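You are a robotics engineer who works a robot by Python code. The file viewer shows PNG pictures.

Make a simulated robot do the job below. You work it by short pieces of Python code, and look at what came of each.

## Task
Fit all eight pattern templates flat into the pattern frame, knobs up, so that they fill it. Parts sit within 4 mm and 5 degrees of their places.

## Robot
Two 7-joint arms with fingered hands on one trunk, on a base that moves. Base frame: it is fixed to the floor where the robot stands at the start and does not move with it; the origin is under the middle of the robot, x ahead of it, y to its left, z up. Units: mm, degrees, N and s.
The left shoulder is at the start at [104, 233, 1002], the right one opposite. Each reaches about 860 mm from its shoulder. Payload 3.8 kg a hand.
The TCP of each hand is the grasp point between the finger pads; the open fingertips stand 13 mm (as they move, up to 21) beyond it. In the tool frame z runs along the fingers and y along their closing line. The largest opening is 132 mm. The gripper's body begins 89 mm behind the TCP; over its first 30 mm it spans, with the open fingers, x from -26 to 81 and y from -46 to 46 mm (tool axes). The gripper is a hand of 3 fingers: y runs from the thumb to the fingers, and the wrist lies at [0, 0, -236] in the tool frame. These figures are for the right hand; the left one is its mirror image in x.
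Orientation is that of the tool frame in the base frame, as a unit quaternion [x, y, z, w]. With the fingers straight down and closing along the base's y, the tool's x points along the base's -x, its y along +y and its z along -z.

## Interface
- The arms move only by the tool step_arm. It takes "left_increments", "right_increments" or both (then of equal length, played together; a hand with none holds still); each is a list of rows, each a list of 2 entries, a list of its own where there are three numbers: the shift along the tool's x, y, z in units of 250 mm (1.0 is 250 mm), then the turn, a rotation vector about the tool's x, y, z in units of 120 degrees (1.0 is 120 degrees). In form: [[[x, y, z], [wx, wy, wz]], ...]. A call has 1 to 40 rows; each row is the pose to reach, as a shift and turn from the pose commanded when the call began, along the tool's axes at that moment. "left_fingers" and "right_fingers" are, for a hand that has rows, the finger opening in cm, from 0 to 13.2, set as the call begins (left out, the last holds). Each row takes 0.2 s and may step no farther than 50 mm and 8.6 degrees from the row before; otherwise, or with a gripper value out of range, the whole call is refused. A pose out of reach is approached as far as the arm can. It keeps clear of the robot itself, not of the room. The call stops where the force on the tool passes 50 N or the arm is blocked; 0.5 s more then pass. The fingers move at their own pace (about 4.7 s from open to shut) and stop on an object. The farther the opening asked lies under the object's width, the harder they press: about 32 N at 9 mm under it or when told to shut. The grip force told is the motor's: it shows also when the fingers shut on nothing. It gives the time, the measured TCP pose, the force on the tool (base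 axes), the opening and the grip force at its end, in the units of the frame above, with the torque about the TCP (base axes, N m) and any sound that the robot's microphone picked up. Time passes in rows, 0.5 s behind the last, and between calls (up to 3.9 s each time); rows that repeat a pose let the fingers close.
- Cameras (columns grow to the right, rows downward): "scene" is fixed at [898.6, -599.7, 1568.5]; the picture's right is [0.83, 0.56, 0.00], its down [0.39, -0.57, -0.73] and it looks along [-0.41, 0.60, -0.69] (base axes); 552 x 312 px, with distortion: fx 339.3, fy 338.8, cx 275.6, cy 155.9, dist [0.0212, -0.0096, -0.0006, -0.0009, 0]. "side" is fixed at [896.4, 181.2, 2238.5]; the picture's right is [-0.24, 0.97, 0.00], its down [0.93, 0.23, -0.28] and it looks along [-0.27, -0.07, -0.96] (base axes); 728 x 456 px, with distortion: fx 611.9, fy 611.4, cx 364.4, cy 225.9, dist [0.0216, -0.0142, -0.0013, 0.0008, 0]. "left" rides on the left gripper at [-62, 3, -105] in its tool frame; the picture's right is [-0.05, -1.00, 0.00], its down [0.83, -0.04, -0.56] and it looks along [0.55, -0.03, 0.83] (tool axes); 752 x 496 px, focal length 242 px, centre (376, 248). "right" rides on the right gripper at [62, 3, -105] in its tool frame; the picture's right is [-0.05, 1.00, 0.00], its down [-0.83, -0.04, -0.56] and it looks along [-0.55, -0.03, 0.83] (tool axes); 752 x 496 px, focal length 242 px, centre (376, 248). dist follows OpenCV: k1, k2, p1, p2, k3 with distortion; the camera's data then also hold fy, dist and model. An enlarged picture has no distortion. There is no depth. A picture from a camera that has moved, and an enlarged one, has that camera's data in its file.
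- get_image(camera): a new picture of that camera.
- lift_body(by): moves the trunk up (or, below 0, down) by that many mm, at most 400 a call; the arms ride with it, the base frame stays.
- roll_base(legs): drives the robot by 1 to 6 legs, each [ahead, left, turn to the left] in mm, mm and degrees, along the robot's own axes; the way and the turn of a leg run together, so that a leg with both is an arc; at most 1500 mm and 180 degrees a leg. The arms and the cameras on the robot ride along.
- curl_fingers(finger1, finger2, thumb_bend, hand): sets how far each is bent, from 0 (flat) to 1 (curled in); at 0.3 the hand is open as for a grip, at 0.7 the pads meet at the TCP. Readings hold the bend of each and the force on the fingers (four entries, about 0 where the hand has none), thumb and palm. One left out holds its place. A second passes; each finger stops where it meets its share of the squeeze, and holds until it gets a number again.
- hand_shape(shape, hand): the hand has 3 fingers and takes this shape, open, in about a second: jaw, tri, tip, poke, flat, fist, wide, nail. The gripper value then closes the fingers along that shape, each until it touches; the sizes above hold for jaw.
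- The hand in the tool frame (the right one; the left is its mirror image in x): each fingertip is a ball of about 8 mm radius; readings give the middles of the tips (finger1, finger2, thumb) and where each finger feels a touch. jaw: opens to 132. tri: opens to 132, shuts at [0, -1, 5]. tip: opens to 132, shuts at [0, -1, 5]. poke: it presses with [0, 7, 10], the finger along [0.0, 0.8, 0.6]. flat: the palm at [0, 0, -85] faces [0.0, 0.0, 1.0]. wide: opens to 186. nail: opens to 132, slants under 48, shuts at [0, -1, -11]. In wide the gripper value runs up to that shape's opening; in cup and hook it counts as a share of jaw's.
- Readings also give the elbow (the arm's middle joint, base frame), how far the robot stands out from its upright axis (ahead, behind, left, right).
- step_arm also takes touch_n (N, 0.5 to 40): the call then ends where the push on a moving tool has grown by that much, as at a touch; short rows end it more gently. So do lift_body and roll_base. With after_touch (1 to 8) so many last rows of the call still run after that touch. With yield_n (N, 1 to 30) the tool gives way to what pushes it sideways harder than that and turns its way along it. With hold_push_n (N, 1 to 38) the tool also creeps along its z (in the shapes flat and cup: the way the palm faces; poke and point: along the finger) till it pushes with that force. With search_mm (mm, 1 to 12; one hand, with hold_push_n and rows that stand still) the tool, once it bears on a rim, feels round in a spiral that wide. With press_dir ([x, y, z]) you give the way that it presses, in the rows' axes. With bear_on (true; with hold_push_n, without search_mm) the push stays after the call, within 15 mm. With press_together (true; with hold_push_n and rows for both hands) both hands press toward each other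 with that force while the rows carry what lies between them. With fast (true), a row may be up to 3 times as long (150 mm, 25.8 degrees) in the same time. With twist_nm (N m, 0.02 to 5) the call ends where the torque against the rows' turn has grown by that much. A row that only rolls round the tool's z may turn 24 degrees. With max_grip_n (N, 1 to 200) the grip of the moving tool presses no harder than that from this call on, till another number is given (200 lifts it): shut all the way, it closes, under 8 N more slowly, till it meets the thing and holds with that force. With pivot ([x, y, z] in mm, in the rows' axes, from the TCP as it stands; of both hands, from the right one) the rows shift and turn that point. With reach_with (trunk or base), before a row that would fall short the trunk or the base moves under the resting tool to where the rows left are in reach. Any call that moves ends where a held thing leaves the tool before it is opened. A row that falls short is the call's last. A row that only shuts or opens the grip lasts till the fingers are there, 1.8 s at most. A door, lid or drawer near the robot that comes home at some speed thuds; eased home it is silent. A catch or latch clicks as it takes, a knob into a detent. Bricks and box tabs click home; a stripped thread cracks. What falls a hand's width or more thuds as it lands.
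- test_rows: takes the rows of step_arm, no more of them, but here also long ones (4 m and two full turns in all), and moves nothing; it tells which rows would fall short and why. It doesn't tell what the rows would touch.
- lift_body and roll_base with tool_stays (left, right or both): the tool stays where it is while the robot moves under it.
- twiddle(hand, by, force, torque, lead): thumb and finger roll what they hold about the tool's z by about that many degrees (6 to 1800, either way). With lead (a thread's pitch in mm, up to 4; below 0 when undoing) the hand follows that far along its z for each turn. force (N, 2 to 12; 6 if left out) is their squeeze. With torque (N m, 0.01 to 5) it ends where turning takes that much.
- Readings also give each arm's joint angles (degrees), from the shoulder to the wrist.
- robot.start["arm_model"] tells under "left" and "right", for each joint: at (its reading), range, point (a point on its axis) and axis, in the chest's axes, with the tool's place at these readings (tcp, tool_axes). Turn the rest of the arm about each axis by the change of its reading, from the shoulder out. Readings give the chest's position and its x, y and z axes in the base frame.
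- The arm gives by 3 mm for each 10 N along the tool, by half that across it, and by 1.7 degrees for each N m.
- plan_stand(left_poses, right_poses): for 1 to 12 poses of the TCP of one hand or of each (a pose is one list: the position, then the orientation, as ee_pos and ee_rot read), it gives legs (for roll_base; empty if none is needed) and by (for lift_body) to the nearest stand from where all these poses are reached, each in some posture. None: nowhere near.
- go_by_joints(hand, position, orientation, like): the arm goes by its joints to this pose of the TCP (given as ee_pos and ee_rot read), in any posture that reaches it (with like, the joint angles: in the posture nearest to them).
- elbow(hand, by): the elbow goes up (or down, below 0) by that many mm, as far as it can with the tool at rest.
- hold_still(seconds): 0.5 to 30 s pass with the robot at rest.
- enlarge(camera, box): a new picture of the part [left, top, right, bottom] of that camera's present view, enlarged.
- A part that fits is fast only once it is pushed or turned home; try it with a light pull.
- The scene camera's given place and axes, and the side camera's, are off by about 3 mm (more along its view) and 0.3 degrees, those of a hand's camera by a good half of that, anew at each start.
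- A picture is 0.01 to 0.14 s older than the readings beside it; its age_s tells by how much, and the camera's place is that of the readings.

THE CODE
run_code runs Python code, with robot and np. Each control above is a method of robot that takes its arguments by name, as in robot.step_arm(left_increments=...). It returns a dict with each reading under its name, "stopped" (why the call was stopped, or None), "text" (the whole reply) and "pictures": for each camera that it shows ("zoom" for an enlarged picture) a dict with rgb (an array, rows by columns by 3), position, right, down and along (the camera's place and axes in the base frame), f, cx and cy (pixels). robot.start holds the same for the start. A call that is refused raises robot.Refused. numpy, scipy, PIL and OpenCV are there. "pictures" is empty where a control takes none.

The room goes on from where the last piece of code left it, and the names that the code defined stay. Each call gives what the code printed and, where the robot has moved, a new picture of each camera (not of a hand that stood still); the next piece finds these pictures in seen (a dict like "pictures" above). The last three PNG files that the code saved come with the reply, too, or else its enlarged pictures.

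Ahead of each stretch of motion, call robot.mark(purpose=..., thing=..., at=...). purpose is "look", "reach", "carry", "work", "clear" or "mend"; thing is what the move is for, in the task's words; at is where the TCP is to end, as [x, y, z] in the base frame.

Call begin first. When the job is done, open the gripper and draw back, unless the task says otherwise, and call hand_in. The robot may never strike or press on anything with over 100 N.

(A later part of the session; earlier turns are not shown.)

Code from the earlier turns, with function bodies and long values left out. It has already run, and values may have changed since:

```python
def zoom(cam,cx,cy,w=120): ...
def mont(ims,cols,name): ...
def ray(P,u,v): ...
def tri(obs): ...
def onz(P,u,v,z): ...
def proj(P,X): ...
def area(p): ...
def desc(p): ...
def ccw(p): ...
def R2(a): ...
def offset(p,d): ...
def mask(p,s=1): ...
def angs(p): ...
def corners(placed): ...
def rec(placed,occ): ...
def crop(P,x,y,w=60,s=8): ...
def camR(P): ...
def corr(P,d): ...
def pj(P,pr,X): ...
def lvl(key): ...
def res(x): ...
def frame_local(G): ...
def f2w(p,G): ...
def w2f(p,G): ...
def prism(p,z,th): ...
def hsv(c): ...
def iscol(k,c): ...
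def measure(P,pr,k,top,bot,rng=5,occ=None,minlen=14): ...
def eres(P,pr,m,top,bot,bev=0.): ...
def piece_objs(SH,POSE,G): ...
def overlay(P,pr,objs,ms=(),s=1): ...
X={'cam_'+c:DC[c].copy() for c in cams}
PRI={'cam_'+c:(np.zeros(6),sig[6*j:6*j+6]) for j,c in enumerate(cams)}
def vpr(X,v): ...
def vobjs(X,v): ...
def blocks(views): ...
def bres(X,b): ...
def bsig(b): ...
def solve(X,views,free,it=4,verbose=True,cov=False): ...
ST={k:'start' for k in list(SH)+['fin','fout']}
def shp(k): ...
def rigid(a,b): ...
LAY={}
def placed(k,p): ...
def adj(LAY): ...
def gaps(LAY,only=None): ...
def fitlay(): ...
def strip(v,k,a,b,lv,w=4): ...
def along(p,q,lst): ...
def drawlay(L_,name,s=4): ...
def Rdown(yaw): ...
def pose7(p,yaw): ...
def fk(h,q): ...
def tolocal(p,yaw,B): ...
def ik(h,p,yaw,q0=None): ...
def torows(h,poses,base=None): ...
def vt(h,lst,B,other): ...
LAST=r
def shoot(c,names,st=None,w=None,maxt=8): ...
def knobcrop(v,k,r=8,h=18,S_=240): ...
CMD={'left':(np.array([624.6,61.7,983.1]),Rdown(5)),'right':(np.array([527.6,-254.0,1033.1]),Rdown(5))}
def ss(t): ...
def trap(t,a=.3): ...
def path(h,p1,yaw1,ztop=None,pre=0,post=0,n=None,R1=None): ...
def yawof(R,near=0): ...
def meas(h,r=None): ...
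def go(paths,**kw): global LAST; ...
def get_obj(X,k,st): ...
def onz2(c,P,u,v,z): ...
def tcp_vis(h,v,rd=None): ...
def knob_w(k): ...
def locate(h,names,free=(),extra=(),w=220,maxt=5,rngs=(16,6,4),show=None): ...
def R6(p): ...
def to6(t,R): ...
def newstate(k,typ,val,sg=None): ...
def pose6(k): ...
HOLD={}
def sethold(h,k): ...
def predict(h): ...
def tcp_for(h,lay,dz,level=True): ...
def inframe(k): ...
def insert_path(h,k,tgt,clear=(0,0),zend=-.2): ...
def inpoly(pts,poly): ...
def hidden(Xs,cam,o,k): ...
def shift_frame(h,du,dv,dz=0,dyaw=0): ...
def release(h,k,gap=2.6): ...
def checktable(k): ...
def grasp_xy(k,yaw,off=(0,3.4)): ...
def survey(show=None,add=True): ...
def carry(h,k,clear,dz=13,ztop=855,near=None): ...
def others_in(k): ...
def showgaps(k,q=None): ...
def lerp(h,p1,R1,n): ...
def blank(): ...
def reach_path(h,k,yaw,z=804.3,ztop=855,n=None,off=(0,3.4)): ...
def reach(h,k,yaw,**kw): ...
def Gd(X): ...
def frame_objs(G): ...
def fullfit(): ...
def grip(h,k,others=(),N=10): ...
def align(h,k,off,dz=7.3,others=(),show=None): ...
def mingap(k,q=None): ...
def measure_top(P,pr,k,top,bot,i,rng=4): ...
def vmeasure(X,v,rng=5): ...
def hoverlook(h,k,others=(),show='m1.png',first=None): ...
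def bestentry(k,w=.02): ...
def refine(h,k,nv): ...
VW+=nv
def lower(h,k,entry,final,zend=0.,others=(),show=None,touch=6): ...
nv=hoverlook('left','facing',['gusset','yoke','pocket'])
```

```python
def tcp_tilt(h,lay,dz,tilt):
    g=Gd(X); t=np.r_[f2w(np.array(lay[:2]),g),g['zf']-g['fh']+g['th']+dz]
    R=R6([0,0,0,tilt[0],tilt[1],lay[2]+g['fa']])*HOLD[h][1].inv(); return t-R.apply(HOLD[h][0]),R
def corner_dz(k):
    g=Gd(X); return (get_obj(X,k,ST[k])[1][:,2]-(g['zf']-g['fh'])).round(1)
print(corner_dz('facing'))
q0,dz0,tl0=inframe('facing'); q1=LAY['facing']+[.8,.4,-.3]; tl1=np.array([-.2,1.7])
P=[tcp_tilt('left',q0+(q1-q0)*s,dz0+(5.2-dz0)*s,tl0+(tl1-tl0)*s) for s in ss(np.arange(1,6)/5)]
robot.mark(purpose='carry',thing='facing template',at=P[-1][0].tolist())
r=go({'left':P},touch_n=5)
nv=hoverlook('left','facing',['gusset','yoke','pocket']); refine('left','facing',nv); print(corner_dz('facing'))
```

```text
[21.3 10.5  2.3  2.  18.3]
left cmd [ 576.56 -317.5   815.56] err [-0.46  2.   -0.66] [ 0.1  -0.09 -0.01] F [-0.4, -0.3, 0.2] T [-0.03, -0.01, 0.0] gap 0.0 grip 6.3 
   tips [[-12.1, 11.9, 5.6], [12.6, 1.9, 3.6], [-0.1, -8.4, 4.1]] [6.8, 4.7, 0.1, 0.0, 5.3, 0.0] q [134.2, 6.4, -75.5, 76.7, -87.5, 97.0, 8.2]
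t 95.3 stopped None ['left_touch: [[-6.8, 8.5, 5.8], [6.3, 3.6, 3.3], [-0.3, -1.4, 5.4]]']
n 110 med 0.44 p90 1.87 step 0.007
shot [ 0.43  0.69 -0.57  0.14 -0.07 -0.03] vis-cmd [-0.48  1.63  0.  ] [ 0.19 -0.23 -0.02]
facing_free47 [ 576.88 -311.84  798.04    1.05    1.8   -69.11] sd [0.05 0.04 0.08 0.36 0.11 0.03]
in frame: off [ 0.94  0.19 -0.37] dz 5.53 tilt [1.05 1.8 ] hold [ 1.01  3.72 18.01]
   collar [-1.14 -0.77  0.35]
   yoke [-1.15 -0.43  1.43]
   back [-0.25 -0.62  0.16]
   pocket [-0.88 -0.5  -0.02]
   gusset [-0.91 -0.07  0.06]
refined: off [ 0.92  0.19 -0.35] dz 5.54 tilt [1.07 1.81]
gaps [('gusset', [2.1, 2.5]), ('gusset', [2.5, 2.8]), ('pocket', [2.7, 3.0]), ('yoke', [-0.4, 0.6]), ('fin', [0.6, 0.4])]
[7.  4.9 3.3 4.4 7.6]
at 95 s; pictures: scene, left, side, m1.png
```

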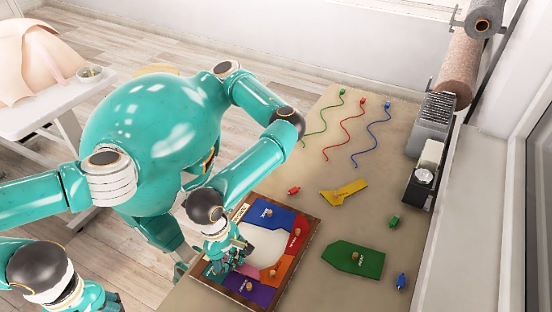

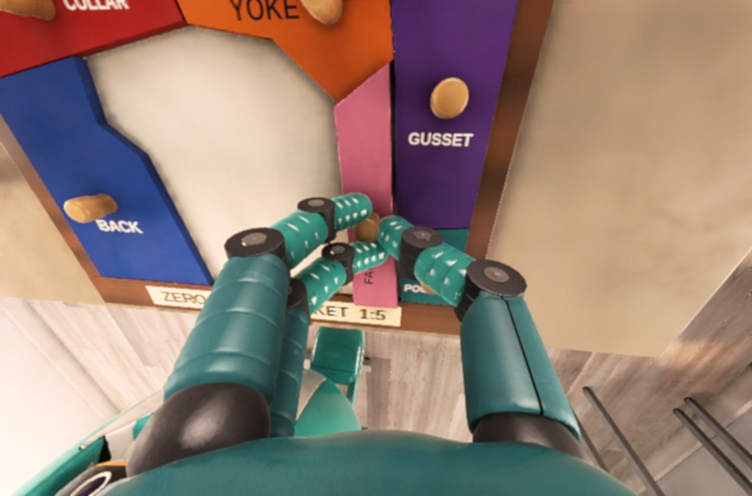

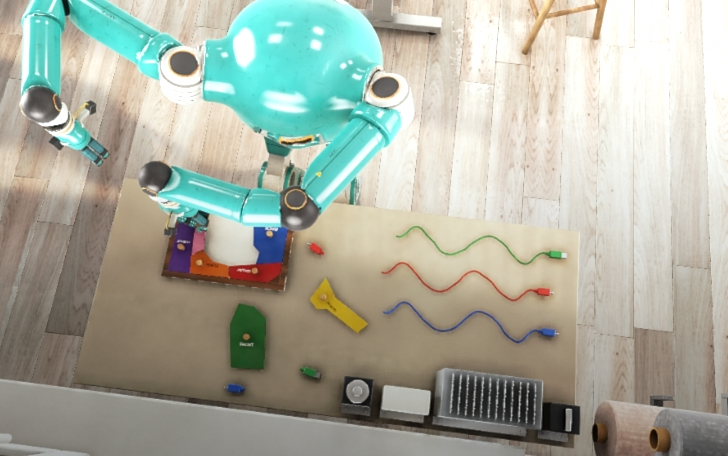

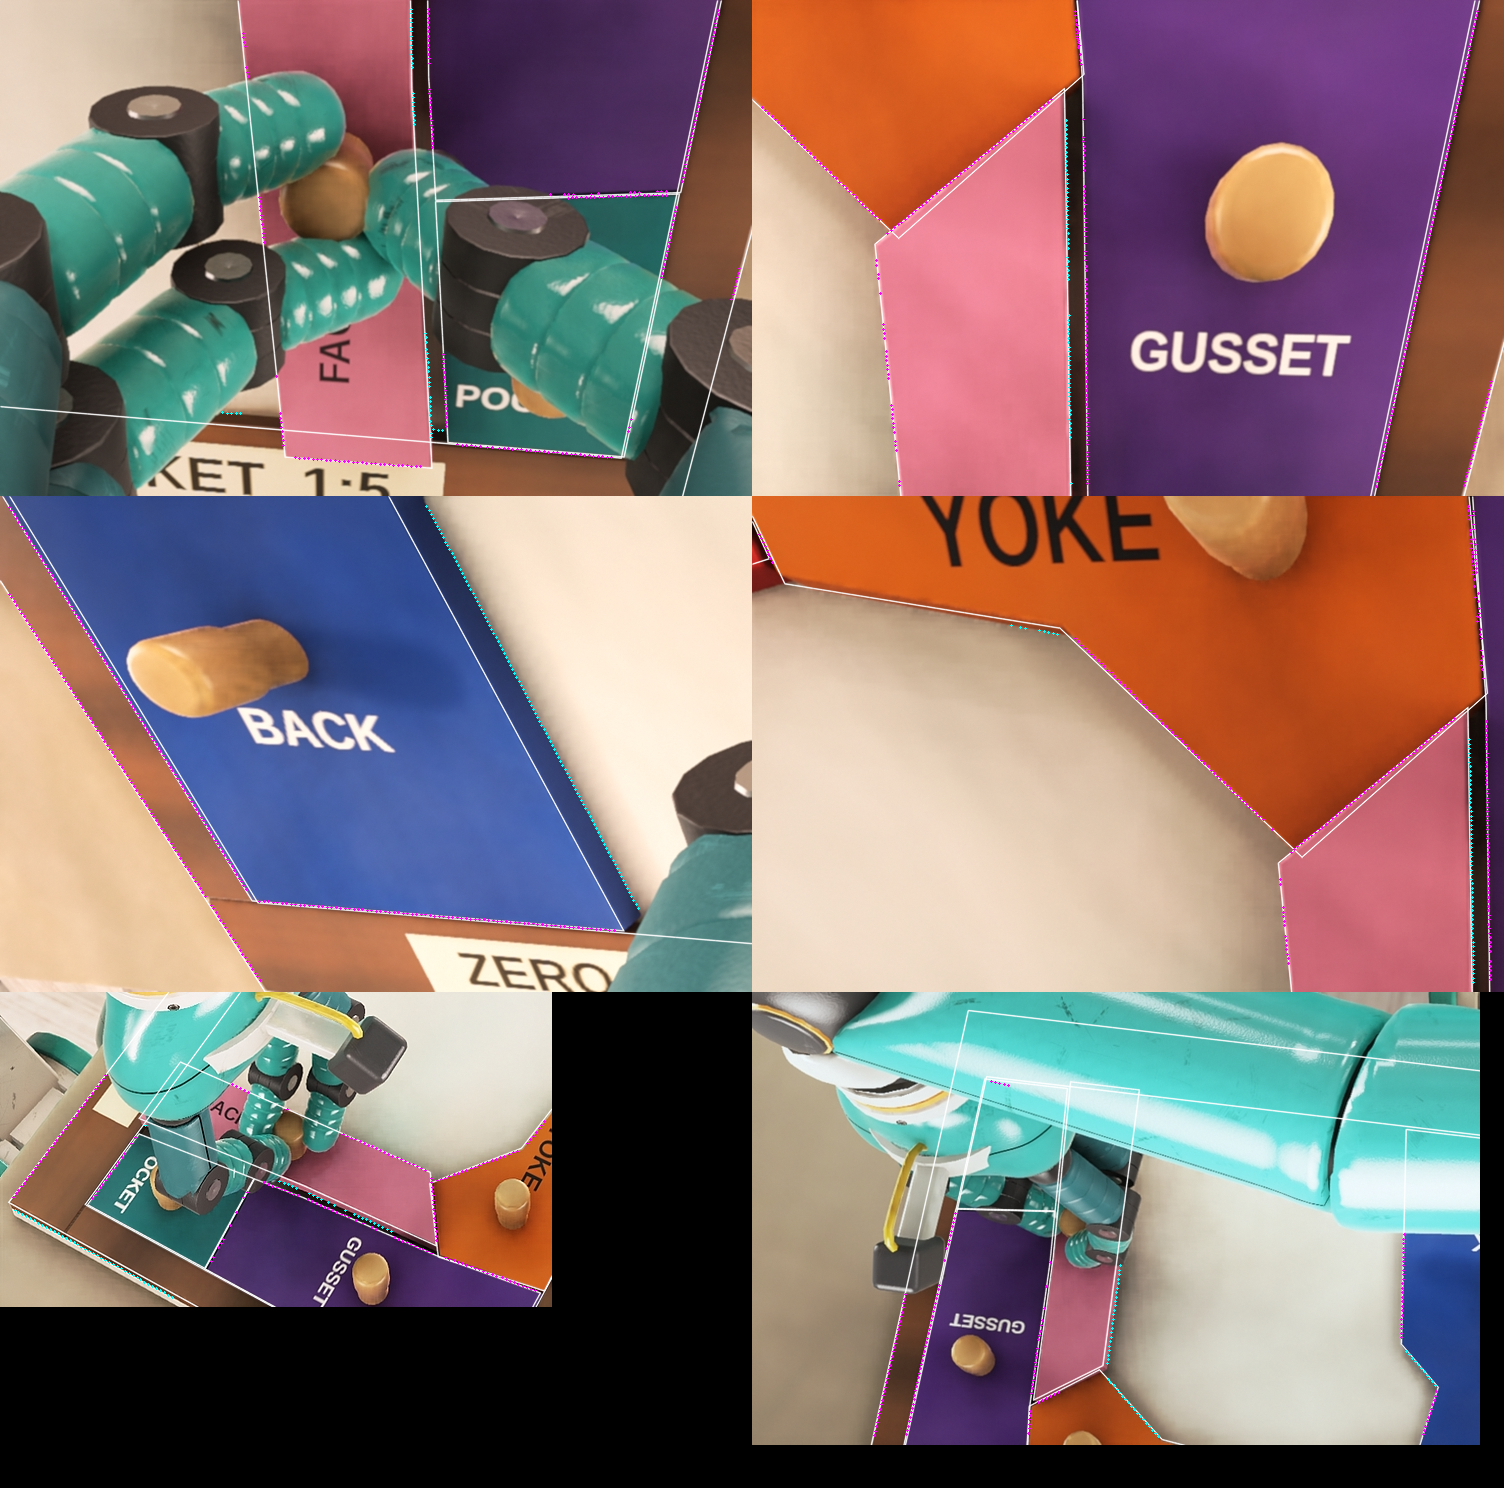

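```python
def refree(h,k,nv,names):
    keys=[newstate(kk,'flat',X[ST[kk][1]],[1.5,1.5,1.5]) for kk in names]
    for v in nv: v['st']=dict(ST)
    for rng in(10,6,3):
        for v in nv: vmeasure(X,v,rng if v['c']==h else max(3,rng//2))
        solve(X,nv,[nv[0]['shot'],ST[k][1]]+keys,verbose=rng==3)
    for kk in names: print('  ',kk,X[ST[kk][1]]-LAY[kk])
    sethold(h,k); q,dz,tl=inframe(k); print('refit: off',q-LAY[k],'dz',round(dz,2),'tilt',tl,'corners',corner_dz(k)); showgaps(k)
refree('left','facing',nv,['yoke'])
L_=LAY['facing']
P=[tcp_tilt('left',L_+o,z,t) for o,z,t in [((.3,-.6,-.2),4.4,(.7,1.3)),((-.3,-1.1,-.1),2.5,(.4,.6)),((-.9,-1.5,0),.8,(.2,0)),((-1.1,-1.6,0),-.7,(.2,0))]]
robot.mark(purpose='carry',thing='facing template',at=P[-1][0].tolist())
r=go({'left':P},touch_n=6)
nv=hoverlook('left','facing',['gusset','yoke','pocket'],show=None); refree('left','facing',nv,['yoke','gusset','pocket'])
mont([v['P']['rgb'] for v in nv[:2]+nv[-2:]],2,'m1.png')
```

```text
n 118 med 0.26 p90 0.95 step 0.005
   yoke [-0.78 -0.98  1.13]
refit: off [ 0.93 -0.   -0.31] dz 5.61 tilt [1.02 1.84] corners [7.1 5.  3.3 4.4 7.7]
gaps [('gusset', [2.2, 2.5]), ('gusset', [2.5, 2.8]), ('pocket', [2.7, 3.0]), ('yoke', [0.2, 1.0]), ('fin', [0.8, 0.6])]
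left cmd [ 577.85 -319.08  809.31] err [-0.95  1.08 -0.41] [0.03 0.19 0.14] F [-1.3, -0.2, 1.9] T [0.0, -0.02, 0.01] gap 0.0 grip 8.6 
   tips [[-12.1, 11.9, 5.6], [12.6, 1.9, 3.6], [-0.1, -8.4, 4.1]] [6.6, 5.8, 0.0, 0.1, 5.8, 0.0] q [133.8, 6.7, -76.2, 78.3, -89.1, 95.5, 9.9]
t 96.6 stopped None ['left_touch: [[-6.3, 8.0, 4.8], [6.4, 3.6, 3.7], [-0.6, -1.0, 4.8]]']
n 110 med 0.43 p90 2.41 step 0.004
shot [ 0.79 -0.1  -0.26  0.2  -0.02 -0.05] vis-cmd [-0.25  0.43 -0.46] [ 0.1  -0.    0.15]
facing_free49 [ 579.09 -313.59  792.03   -0.15    0.07  -68.66] sd [0.04 0.03 0.07 0.3  0.12 0.03]
in frame: off [-1.06 -1.81  0.09] dz -0.49 tilt [-0.15  0.07] hold [ 0.58  3.79 17.76]
n 134 med 0.31 p90 1.65 step 0.002
   yoke [-0.48 -1.24  0.63]
   gusset [-0.84 -0.15 -0.04]
   pocket [-0.79 -0.69 -0.1 ]
refit: off [-1.02 -2.07  0.11] dz -0.35 tilt [-0.29  0.02] corners [-0.2 -0.3 -0.4 -0.5 -0.3]
gaps [('gusset', [0.6, 0.4]), ('gusset', [0.3, 0.4]), ('pocket', [0.4, 0.2]), ('yoke', [0.0, 0.3]), ('fin', [2.8, 2.9])]
at 97 s; pictures: scene, left, side, m1.png
```

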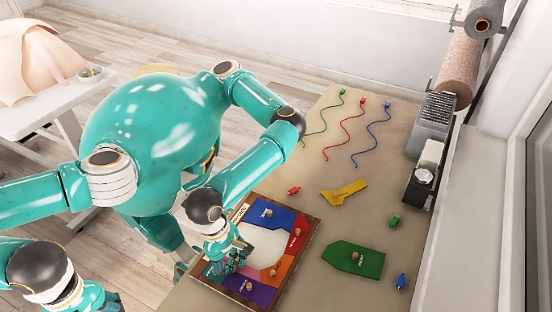

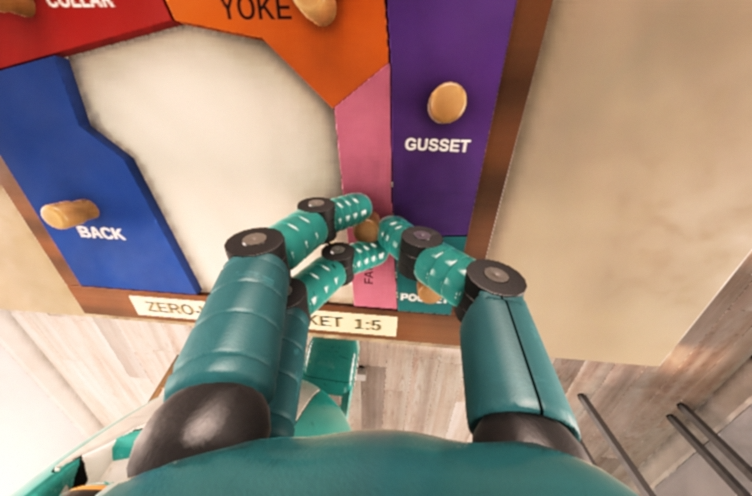

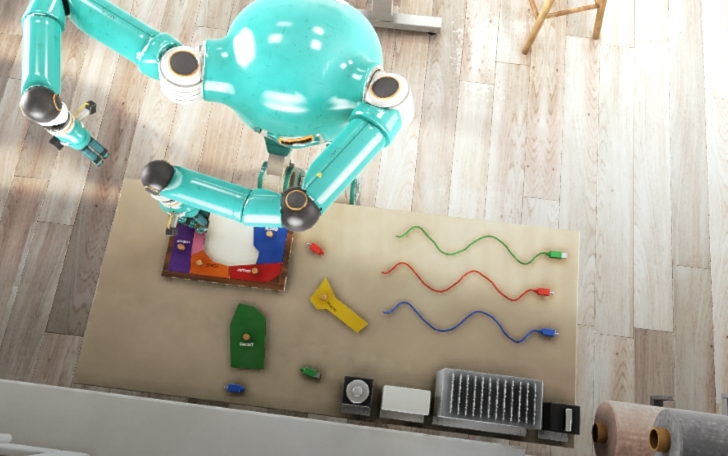

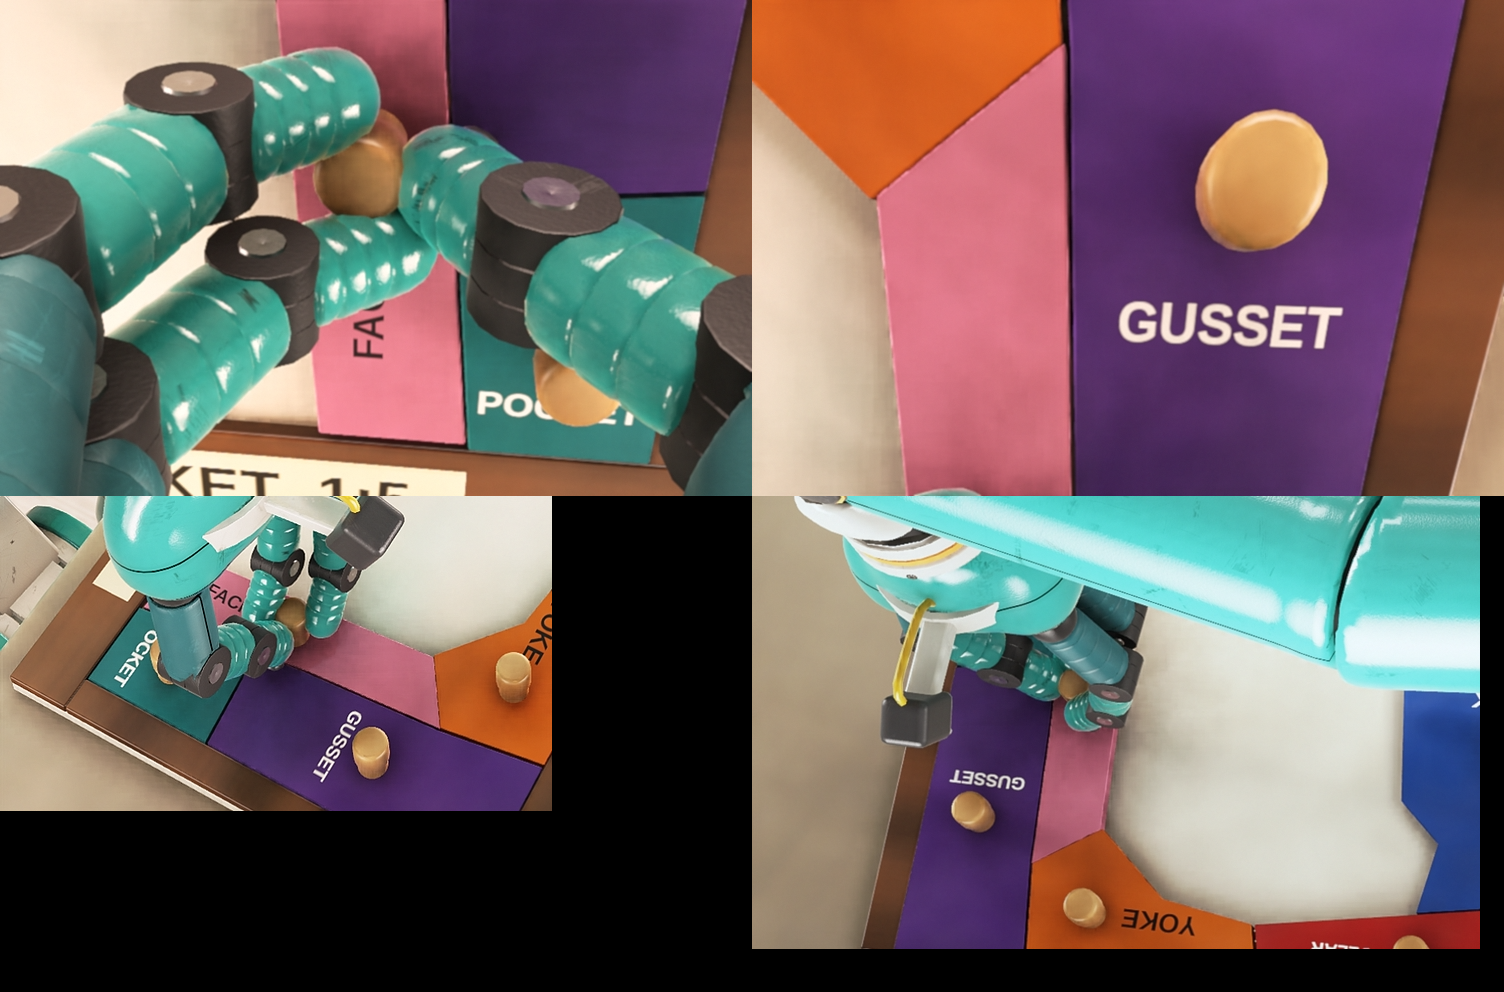

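```python
pp=shift_frame('left',-.1,1.3,-.5)
robot.mark(purpose='carry',thing='facing template',at=pp[0].tolist())
go({'left':[pp]})
X[ST['facing'][1]][:2]=predict('left')[:2]
release('left','facing')
def afterlook(h,k,names):
    keys=[ST[k][1]]+[newstate(kk,'flat',X[ST[kk][1]],[1.5,1.5,1.5]) for kk in names]
    ex=shoot('scene',[k],maxt=2)+shoot('side',[k],maxt=2)
    nv,p,R=locate(h,[k,'fin']+names,free=keys,extra=ex,maxt=6,rngs=(14,8,4,3))
    for kk in [k]+names: print('  ',kk,X[ST[kk][1]]-LAY[kk])
    mont([v['P']['rgb'] for v in nv[:2]+nv[-2:]],2,'m1.png'); return nv
nv=afterlook('left','facing',['yoke'])
```

```text
left cmd [ 576.57 -319.33  808.81] err [-0.67  1.93  0.39] [ 0.05 -0.03  0.01] F [1.2, -0.1, 1.5] T [0.04, 0.01, -0.02] gap 0.0 grip 10.1 
   tips [[-12.1, 11.9, 5.6], [12.9, 1.3, 2.9], [-0.7, -7.1, 3.2]] [8.2, 5.7, 0.1, 0.1, 8.3, 0.0] q [133.8, 6.7, -76.2, 78.6, -89.2, 95.6, 10.2]
t 97.3 stopped None ['left_touch: [[-7.3, 8.8, 6.0], [6.0, 2.8, 3.5], [0.9, -1.6, 3.6]]']
left cmd [ 576.57 -319.33  808.81] err [-0.77  1.83 -0.01] [-0.09  0.18  0.24] F [-0.5, 0.6, 2.0] T [-0.06, 0.0, -0.02] gap 26.3 grip 0.2 
   tips [[-11.6, 20.8, 5.0], [11.6, 21.6, 5.6], [0.4, -22.6, 4.4]] [0.0, 0.0, 0.1, 0.0, 2.7, 0.1] q [133.8, 6.8, -76.2, 78.8, -89.2, 95.5, 10.3]
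t 98.6 stopped None ['left_touch: [-, -, [4.9, -23.8, 13.9]]']
n 116 med 0.54 p90 2.8 step 0.008
shot [ 1.19  0.04 -0.21  0.19 -0.03 -0.07] vis-cmd [-0.18  0.78 -0.06] [-0.01 -0.01  0.27]
facing_flat53 [  54.13  115.91 -163.59] sd [0.03 0.05 0.04]
yoke_flat54 [ 78.31  24.55 -99.38] sd [0.03 0.04 0.05]
   facing [-1.49 -1.19  1.82]
   yoke [ 1.5  -1.31  0.5 ]
at 99 s; pictures: scene, left, side, m1.png
```

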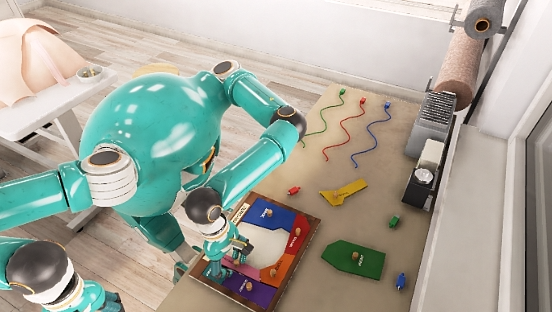

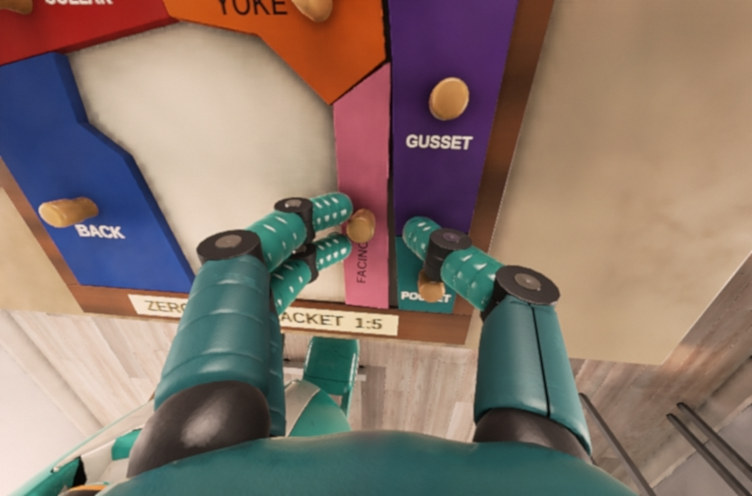

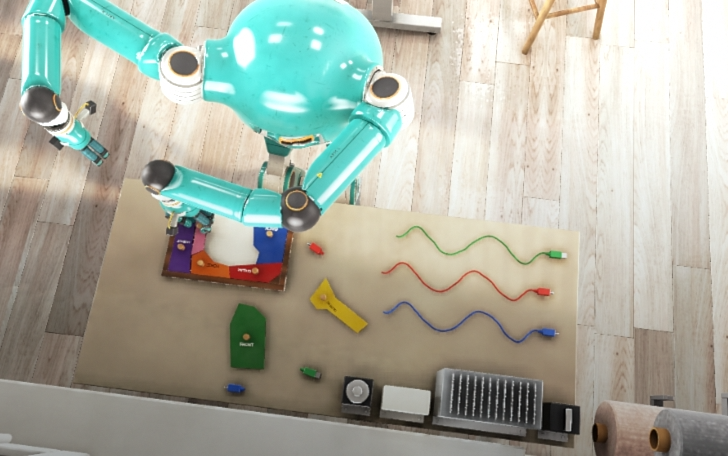

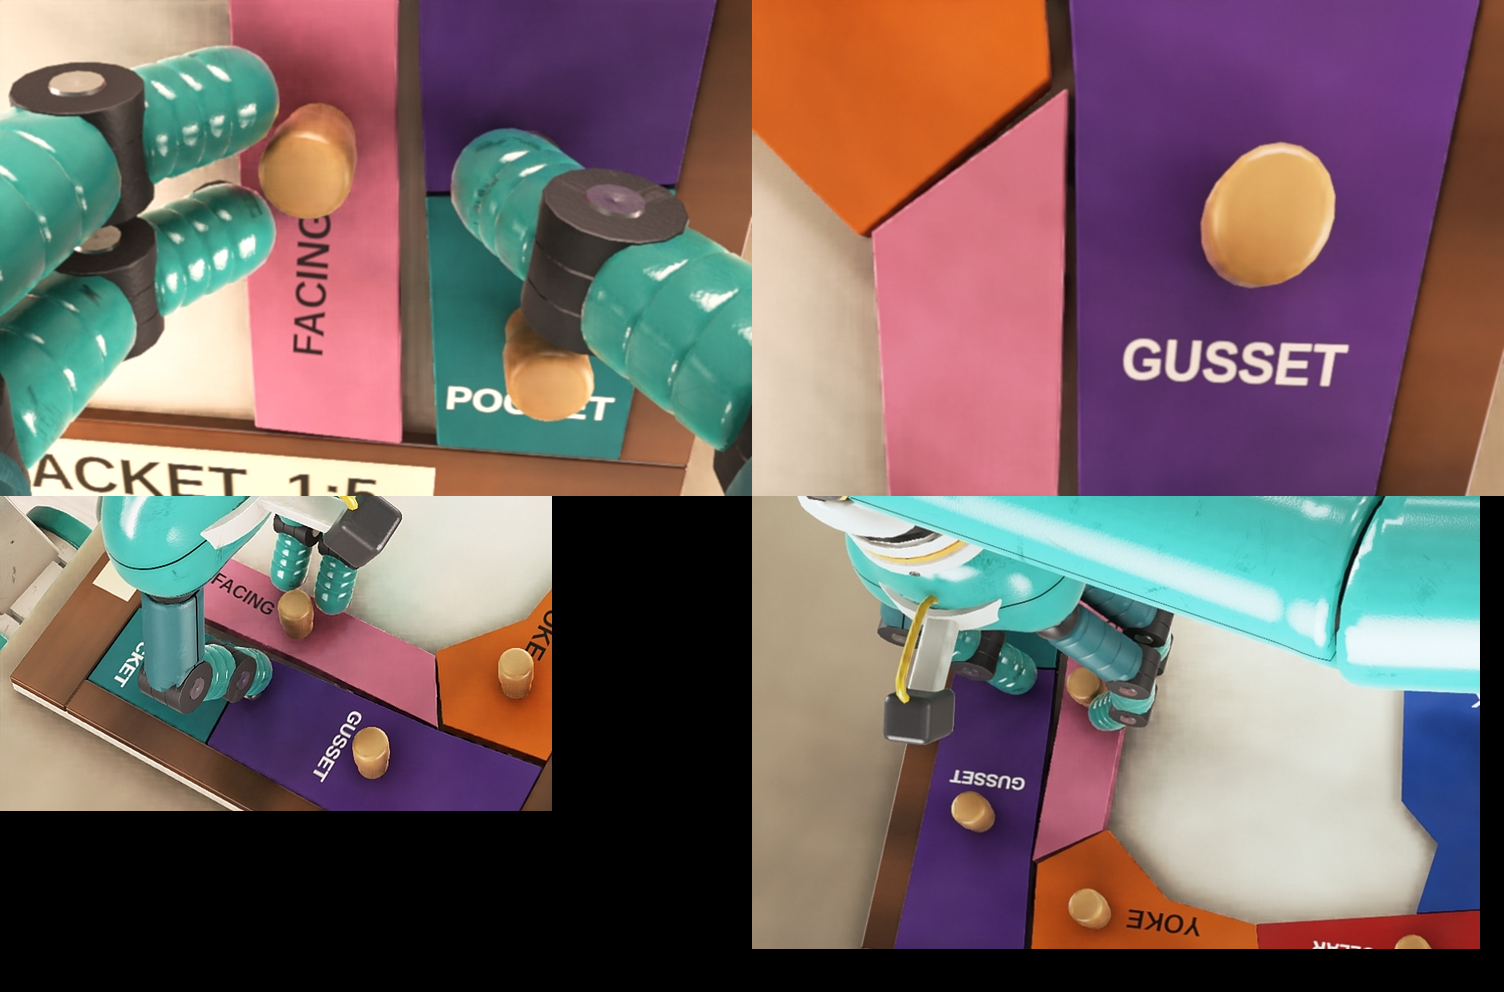

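```python
kf=ST['facing'][1]; X[kf]=LAY['facing']+[3.5,-.5,-2.5]; PRI[kf]=(X[kf].copy(),np.array([5,5,5.]))
for rng in(12,6,3):
    for v in nv: vmeasure(X,v,rng if v['c']=='left' else max(3,rng//2))
    solve(X,nv,[nv[0]['shot'],kf,ST['yoke'][1]])
print(X[kf]-LAY['facing'],X[ST['yoke'][1]]-LAY['yoke']); showgaps('facing'); showgaps('yoke')
p,R=tcp_vis('left',nv[0]); g=Gd(X)
tips=p+R.apply(LAST['left_fingertips']); kn=w2f(knob_w('facing'),g)
print('tips rel knob (u,v)',w2f(tips[:,:2],g)-kn,'height over template',tips[:,2]-(g['zf']-g['fh']+g['th']))
print('pocket knob rel',w2f(knob_w('pocket'),g)-kn)
mont([overlay(v['P'],vpr(X,v),vobjs(X,v),v['ms']) for v in nv[:2]],2,'m1.png')
```

```text
n 118 med 0.5 p90 1.92 step 0.071
n 124 med 0.41 p90 1.96 step 0.006
n 120 med 0.39 p90 1.56 step 0.002
[ 2.49 -1.66 -2.65] [ 1.51 -1.36  0.51]
gaps [('gusset', [0.7, 3.4]), ('gusset', [3.4, 4.5]), ('pocket', [4.6, 6.9]), ('yoke', [0.4, 2.1]), ('fin', [2.9, 1.6])]
gaps [('gusset', [3.4, 2.6]), ('facing', [0.4, 2.1]), ('collar', [-2.1, -1.7]), ('fin', [-0.9, 0.2])]
tips rel knob (u,v) [[ 11.83 -10.36]
 [ 13.49  12.54]
 [-31.02   2.64]] height over template [14.67 11.16  9.84]
pocket knob rel [-40.45  34.4 ]
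at 99 s; pictures: m1.png
```

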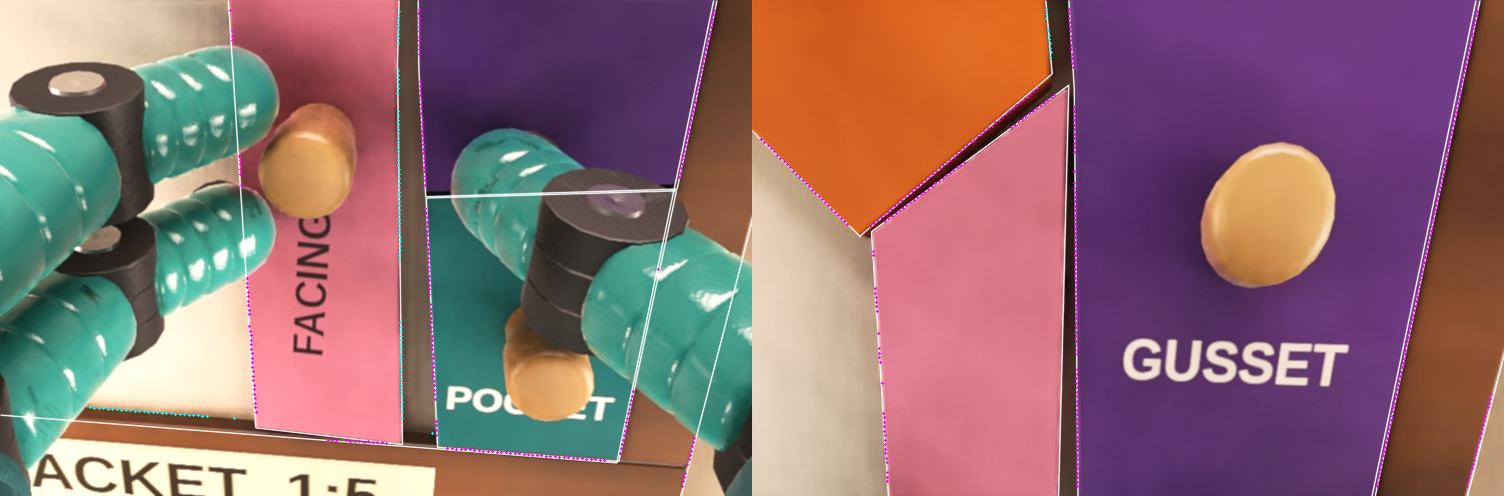

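```python
P=[shift_frame('left',-1.5,-.3,1.3),shift_frame('left',-4.2,-.6,1.5),shift_frame('left',-6.4,-.7,1.5),shift_frame('left',-7.9,-.7,1.5)]
robot.mark(purpose='mend',thing='facing template',at=P[-1][0].tolist())
go({'left':P},touch_n=4)
newstate('facing','flat',LAY['facing']+[-.8,-1.2,-.3])
nv=afterlook('left','facing',['yoke']); showgaps('facing')
```

```text
left cmd [ 578.18 -327.1   810.31] err [-1.28  1.   -0.51] [0.03 0.19 0.14] F [0.4, 1.2, 1.5] T [-0.03, 0.04, 0.01] gap 26.4 grip 0.0 
   tips [[-11.8, 22.5, 5.6], [12.3, 22.0, 5.8], [0.0, -23.1, 3.9]] [0.4, 0.5, 0.0, 0.0, 1.5, 0.1] q [134.3, 5.2, -76.2, 76.1, -89.2, 95.5, 9.3]
t 99.9 stopped None ['left_touch: [[-6.5, 17.2, 4.6], [5.6, 17.0, 6.6], [4.8, -26.0, 14.3]]']
n 114 med 0.3 p90 2.22 step 0.001
shot [-0.08 -0.    1.61  0.07  0.05 -0.03] vis-cmd [-1.86  1.03 -2.01] [0.02 0.12 0.18]
facing_flat55 [  53.92  116.11 -165.27] sd [0.02 0.04 0.03]
yoke_flat56 [ 78.22  24.74 -99.6 ] sd [0.03 0.03 0.04]
   facing [-1.69 -0.99  0.14]
   yoke [ 1.41 -1.12  0.27]
gaps [('gusset', [0.0, -0.2]), ('gusset', [-0.2, -0.2]), ('pocket', [-0.1, -0.4]), ('yoke', [2.4, 2.5]), ('fin', [1.7, 1.8])]
at 100 s; pictures: scene, left, side, m1.png
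```

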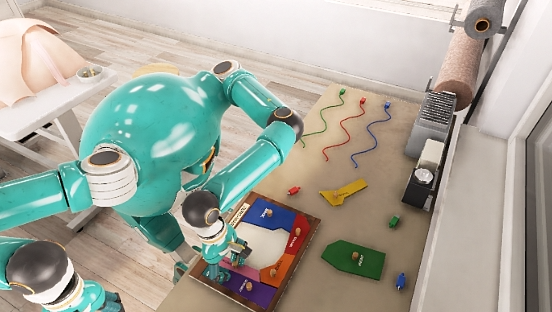

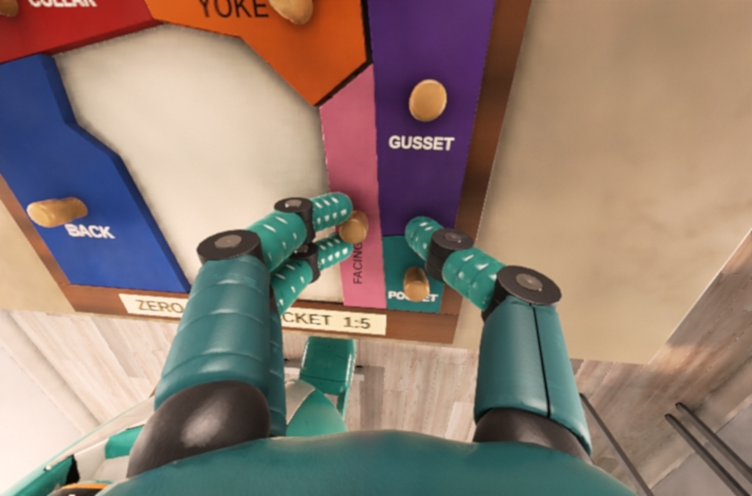

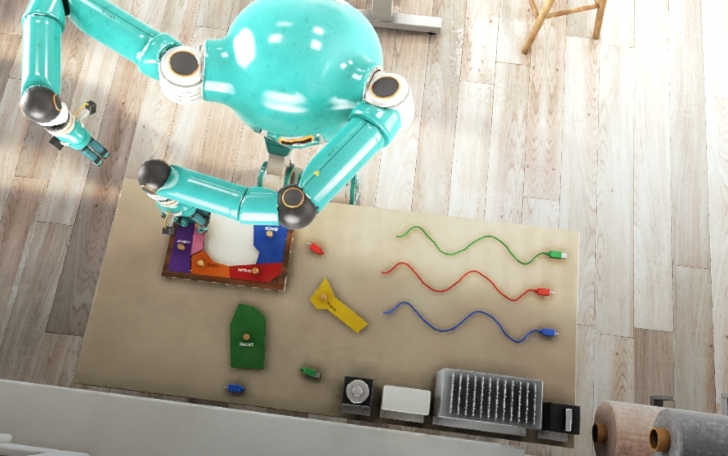

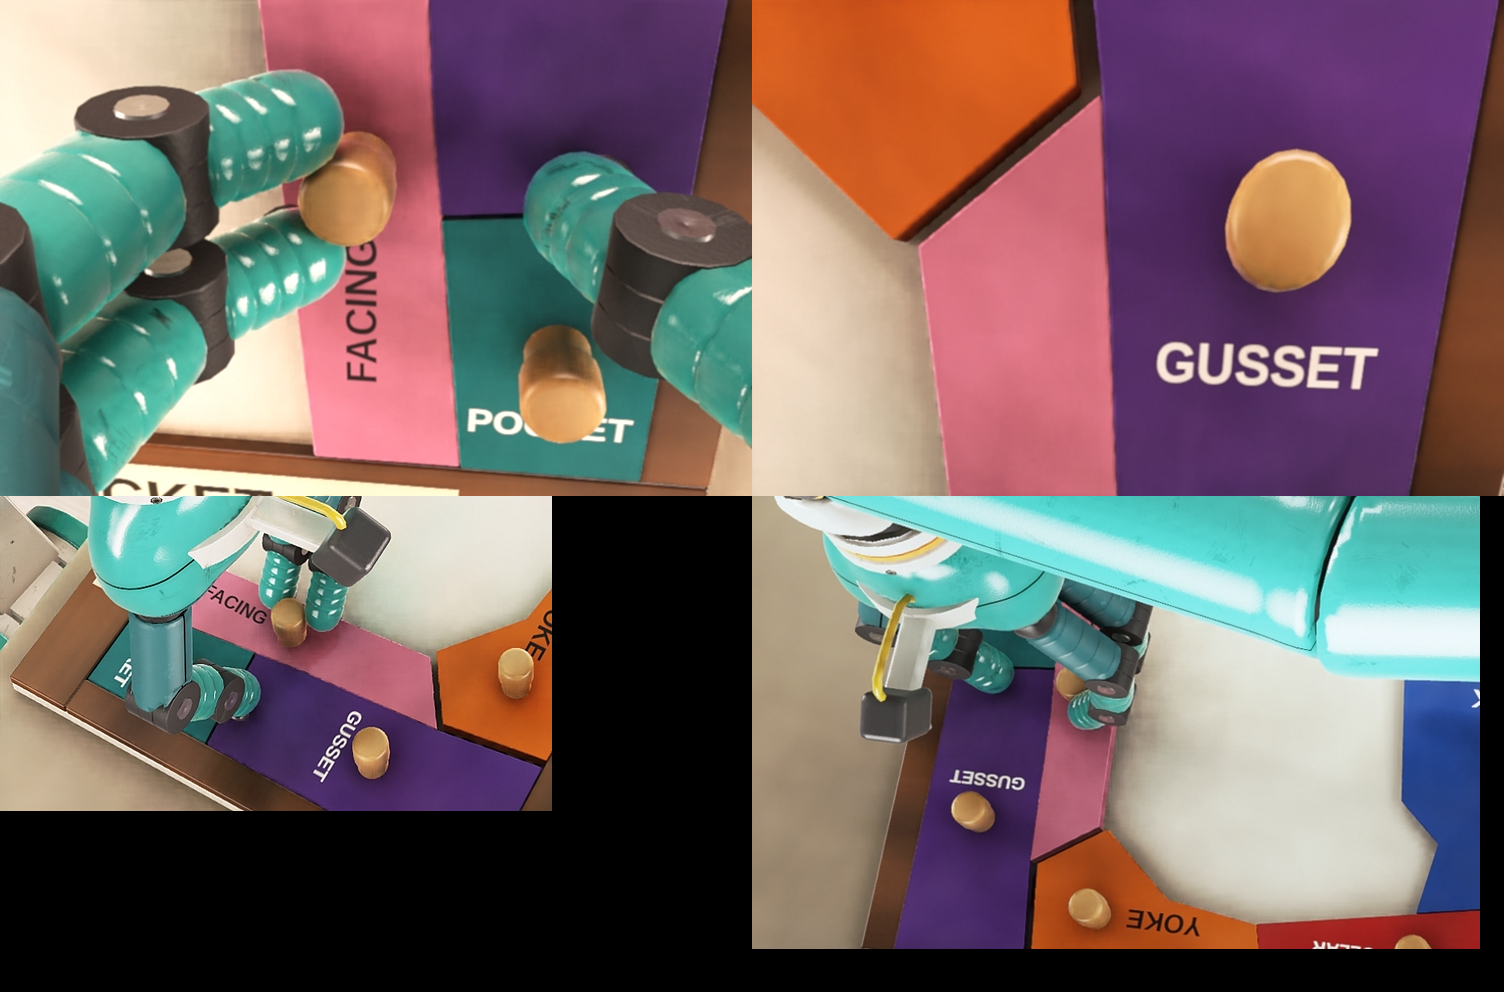

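```python
assert checktable('front')
PL=path('left',[510,290,880],20,ztop=880,pre=3)
N=len(PL); z0=CMD['left'][0][2]
for i,(p,R) in enumerate(PL):
    p[1]+=4*min(1,(i+1)/1.3)*(1-ss((i-2)/6)); p[2]=z0+(880-z0)*ss((i+.7)/5.5)
PR=reach_path('right','front',62,z=803.3,ztop=870,n=N)
# the right hand starts in free air: no need to rise first
pg=PR[-1][0].copy(); PR=path('right',pg,62,post=3,n=N)
for i,(p,R) in enumerate(PR): p[2]=880+(860-880)*ss((i+1)/(N-4))+(pg[2]-860)*ss((i+1-(N-5))/5)
P_={'left':PL,'right':PR}
print(len(PL),len(PR),[round(float(np.linalg.norm((a[0]-b[0])[:2]))) for a,b in zip(PL,PR)],[a[0] for a in PL[:5]],[a[0] for a in PR[-5:]])
t=robot.test_rows(**{h+'_increments':torows(h,p) for h,p in P_.items()})['text'];print(t)
assert t.startswith('every')
robot.mark(purpose='reach',thing='front template',at=pg.tolist())
r=go(P_)
nvs=survey(show='m1.png',add=False)
```

```text
front edges 12 moved [0.01 0.06 0.  ]
24 24 [281, 273, 258, 240, 223, 207, 195, 194, 203, 220, 240, 262, 284, 308, 333, 360, 388, 417, 444, 467, 486, 500, 509, 512] [array([ 578.18, -324.02,  813.41]), array([ 578.18, -323.1 ,  826.17]), array([ 578.18, -323.1 ,  844.2 ]), array([ 577.81, -320.06,  862.49]), array([ 576.71, -310.81,  876.01])] [array([ 808.43, -127.18,  854.1 ]), array([ 810.22, -124.66,  840.04]), array([ 810.22, -124.66,  823.26]), array([ 810.22, -124.66,  809.2 ]), array([ 810.22, -124.66,  803.3 ])]
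every row is in reach
left fingertips at the last pose, as now bent (base frame): [[514.0, 315.0, 874.0], [492.0, 306.0, 873.0], [518.0, 269.0, 875.0]]
right fingertips at the last pose, as now bent (base frame): [[785.0, -125.0, 798.0], [797.0, -104.0, 798.0], [829.0, -135.0, 799.0]]
left cmd [510. 290. 880.] err [-1.4  1.5 -1.2] [-0.23 -0.04 -0.19] F [0.5, 0.0, -0.5] T [-0.03, -0.03, 0.01] gap 25.1 grip 0.0 
   tips [[-11.7, 20.5, 6.1], [12.3, 22.0, 5.8], [0.2, -21.7, 3.0]] [0.1, 0.0, 0.1, 0.0, 0.0, 0.1] q [110.2, 121.6, -67.4, 122.1, -68.5, 91.0, -46.0]
right cmd [ 810.22 -124.66  803.3 ] err [-0.42 -0.04 -0.9 ] [0.1  0.06 0.1 ] F [-0.1, -0.1, -0.3] T [0.0, -0.03, -0.01] gap 26.8 grip 0.1 
   tips [[11.7, 20.9, 5.4], [-11.7, 21.4, 6.1], [0.8, -21.6, 3.7]] [0.1, 0.0, 0.0, 0.1, 0.0, 0.0] q [126.6, 31.9, -80.5, 54.0, 97.0, -90.4, -97.5]
t 105.1 stopped None []
n 160 med 0.2 p90 0.54 step 0.001
frame res 36 0.23
  collar [ 0.55 -0.29  0.26] sd [0.07 0.05 0.07]
  yoke [ 1.28 -1.13  0.29] sd [0.05 0.04 0.06]
  facing [-1.61 -1.27  0.04] sd [0.03 0.05 0.04]
  back [ 0.01 -0.54  0.07] sd [0.04 0.06 0.05]
  pocket [-0.57 -0.59 -0.1 ] sd [0.04 0.06 0.16]
  gusset [-0.84  0.14 -0.05] sd [0.04 0.05 0.04]
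at 105 s; pictures: scene, right, left, side, m1.png
```

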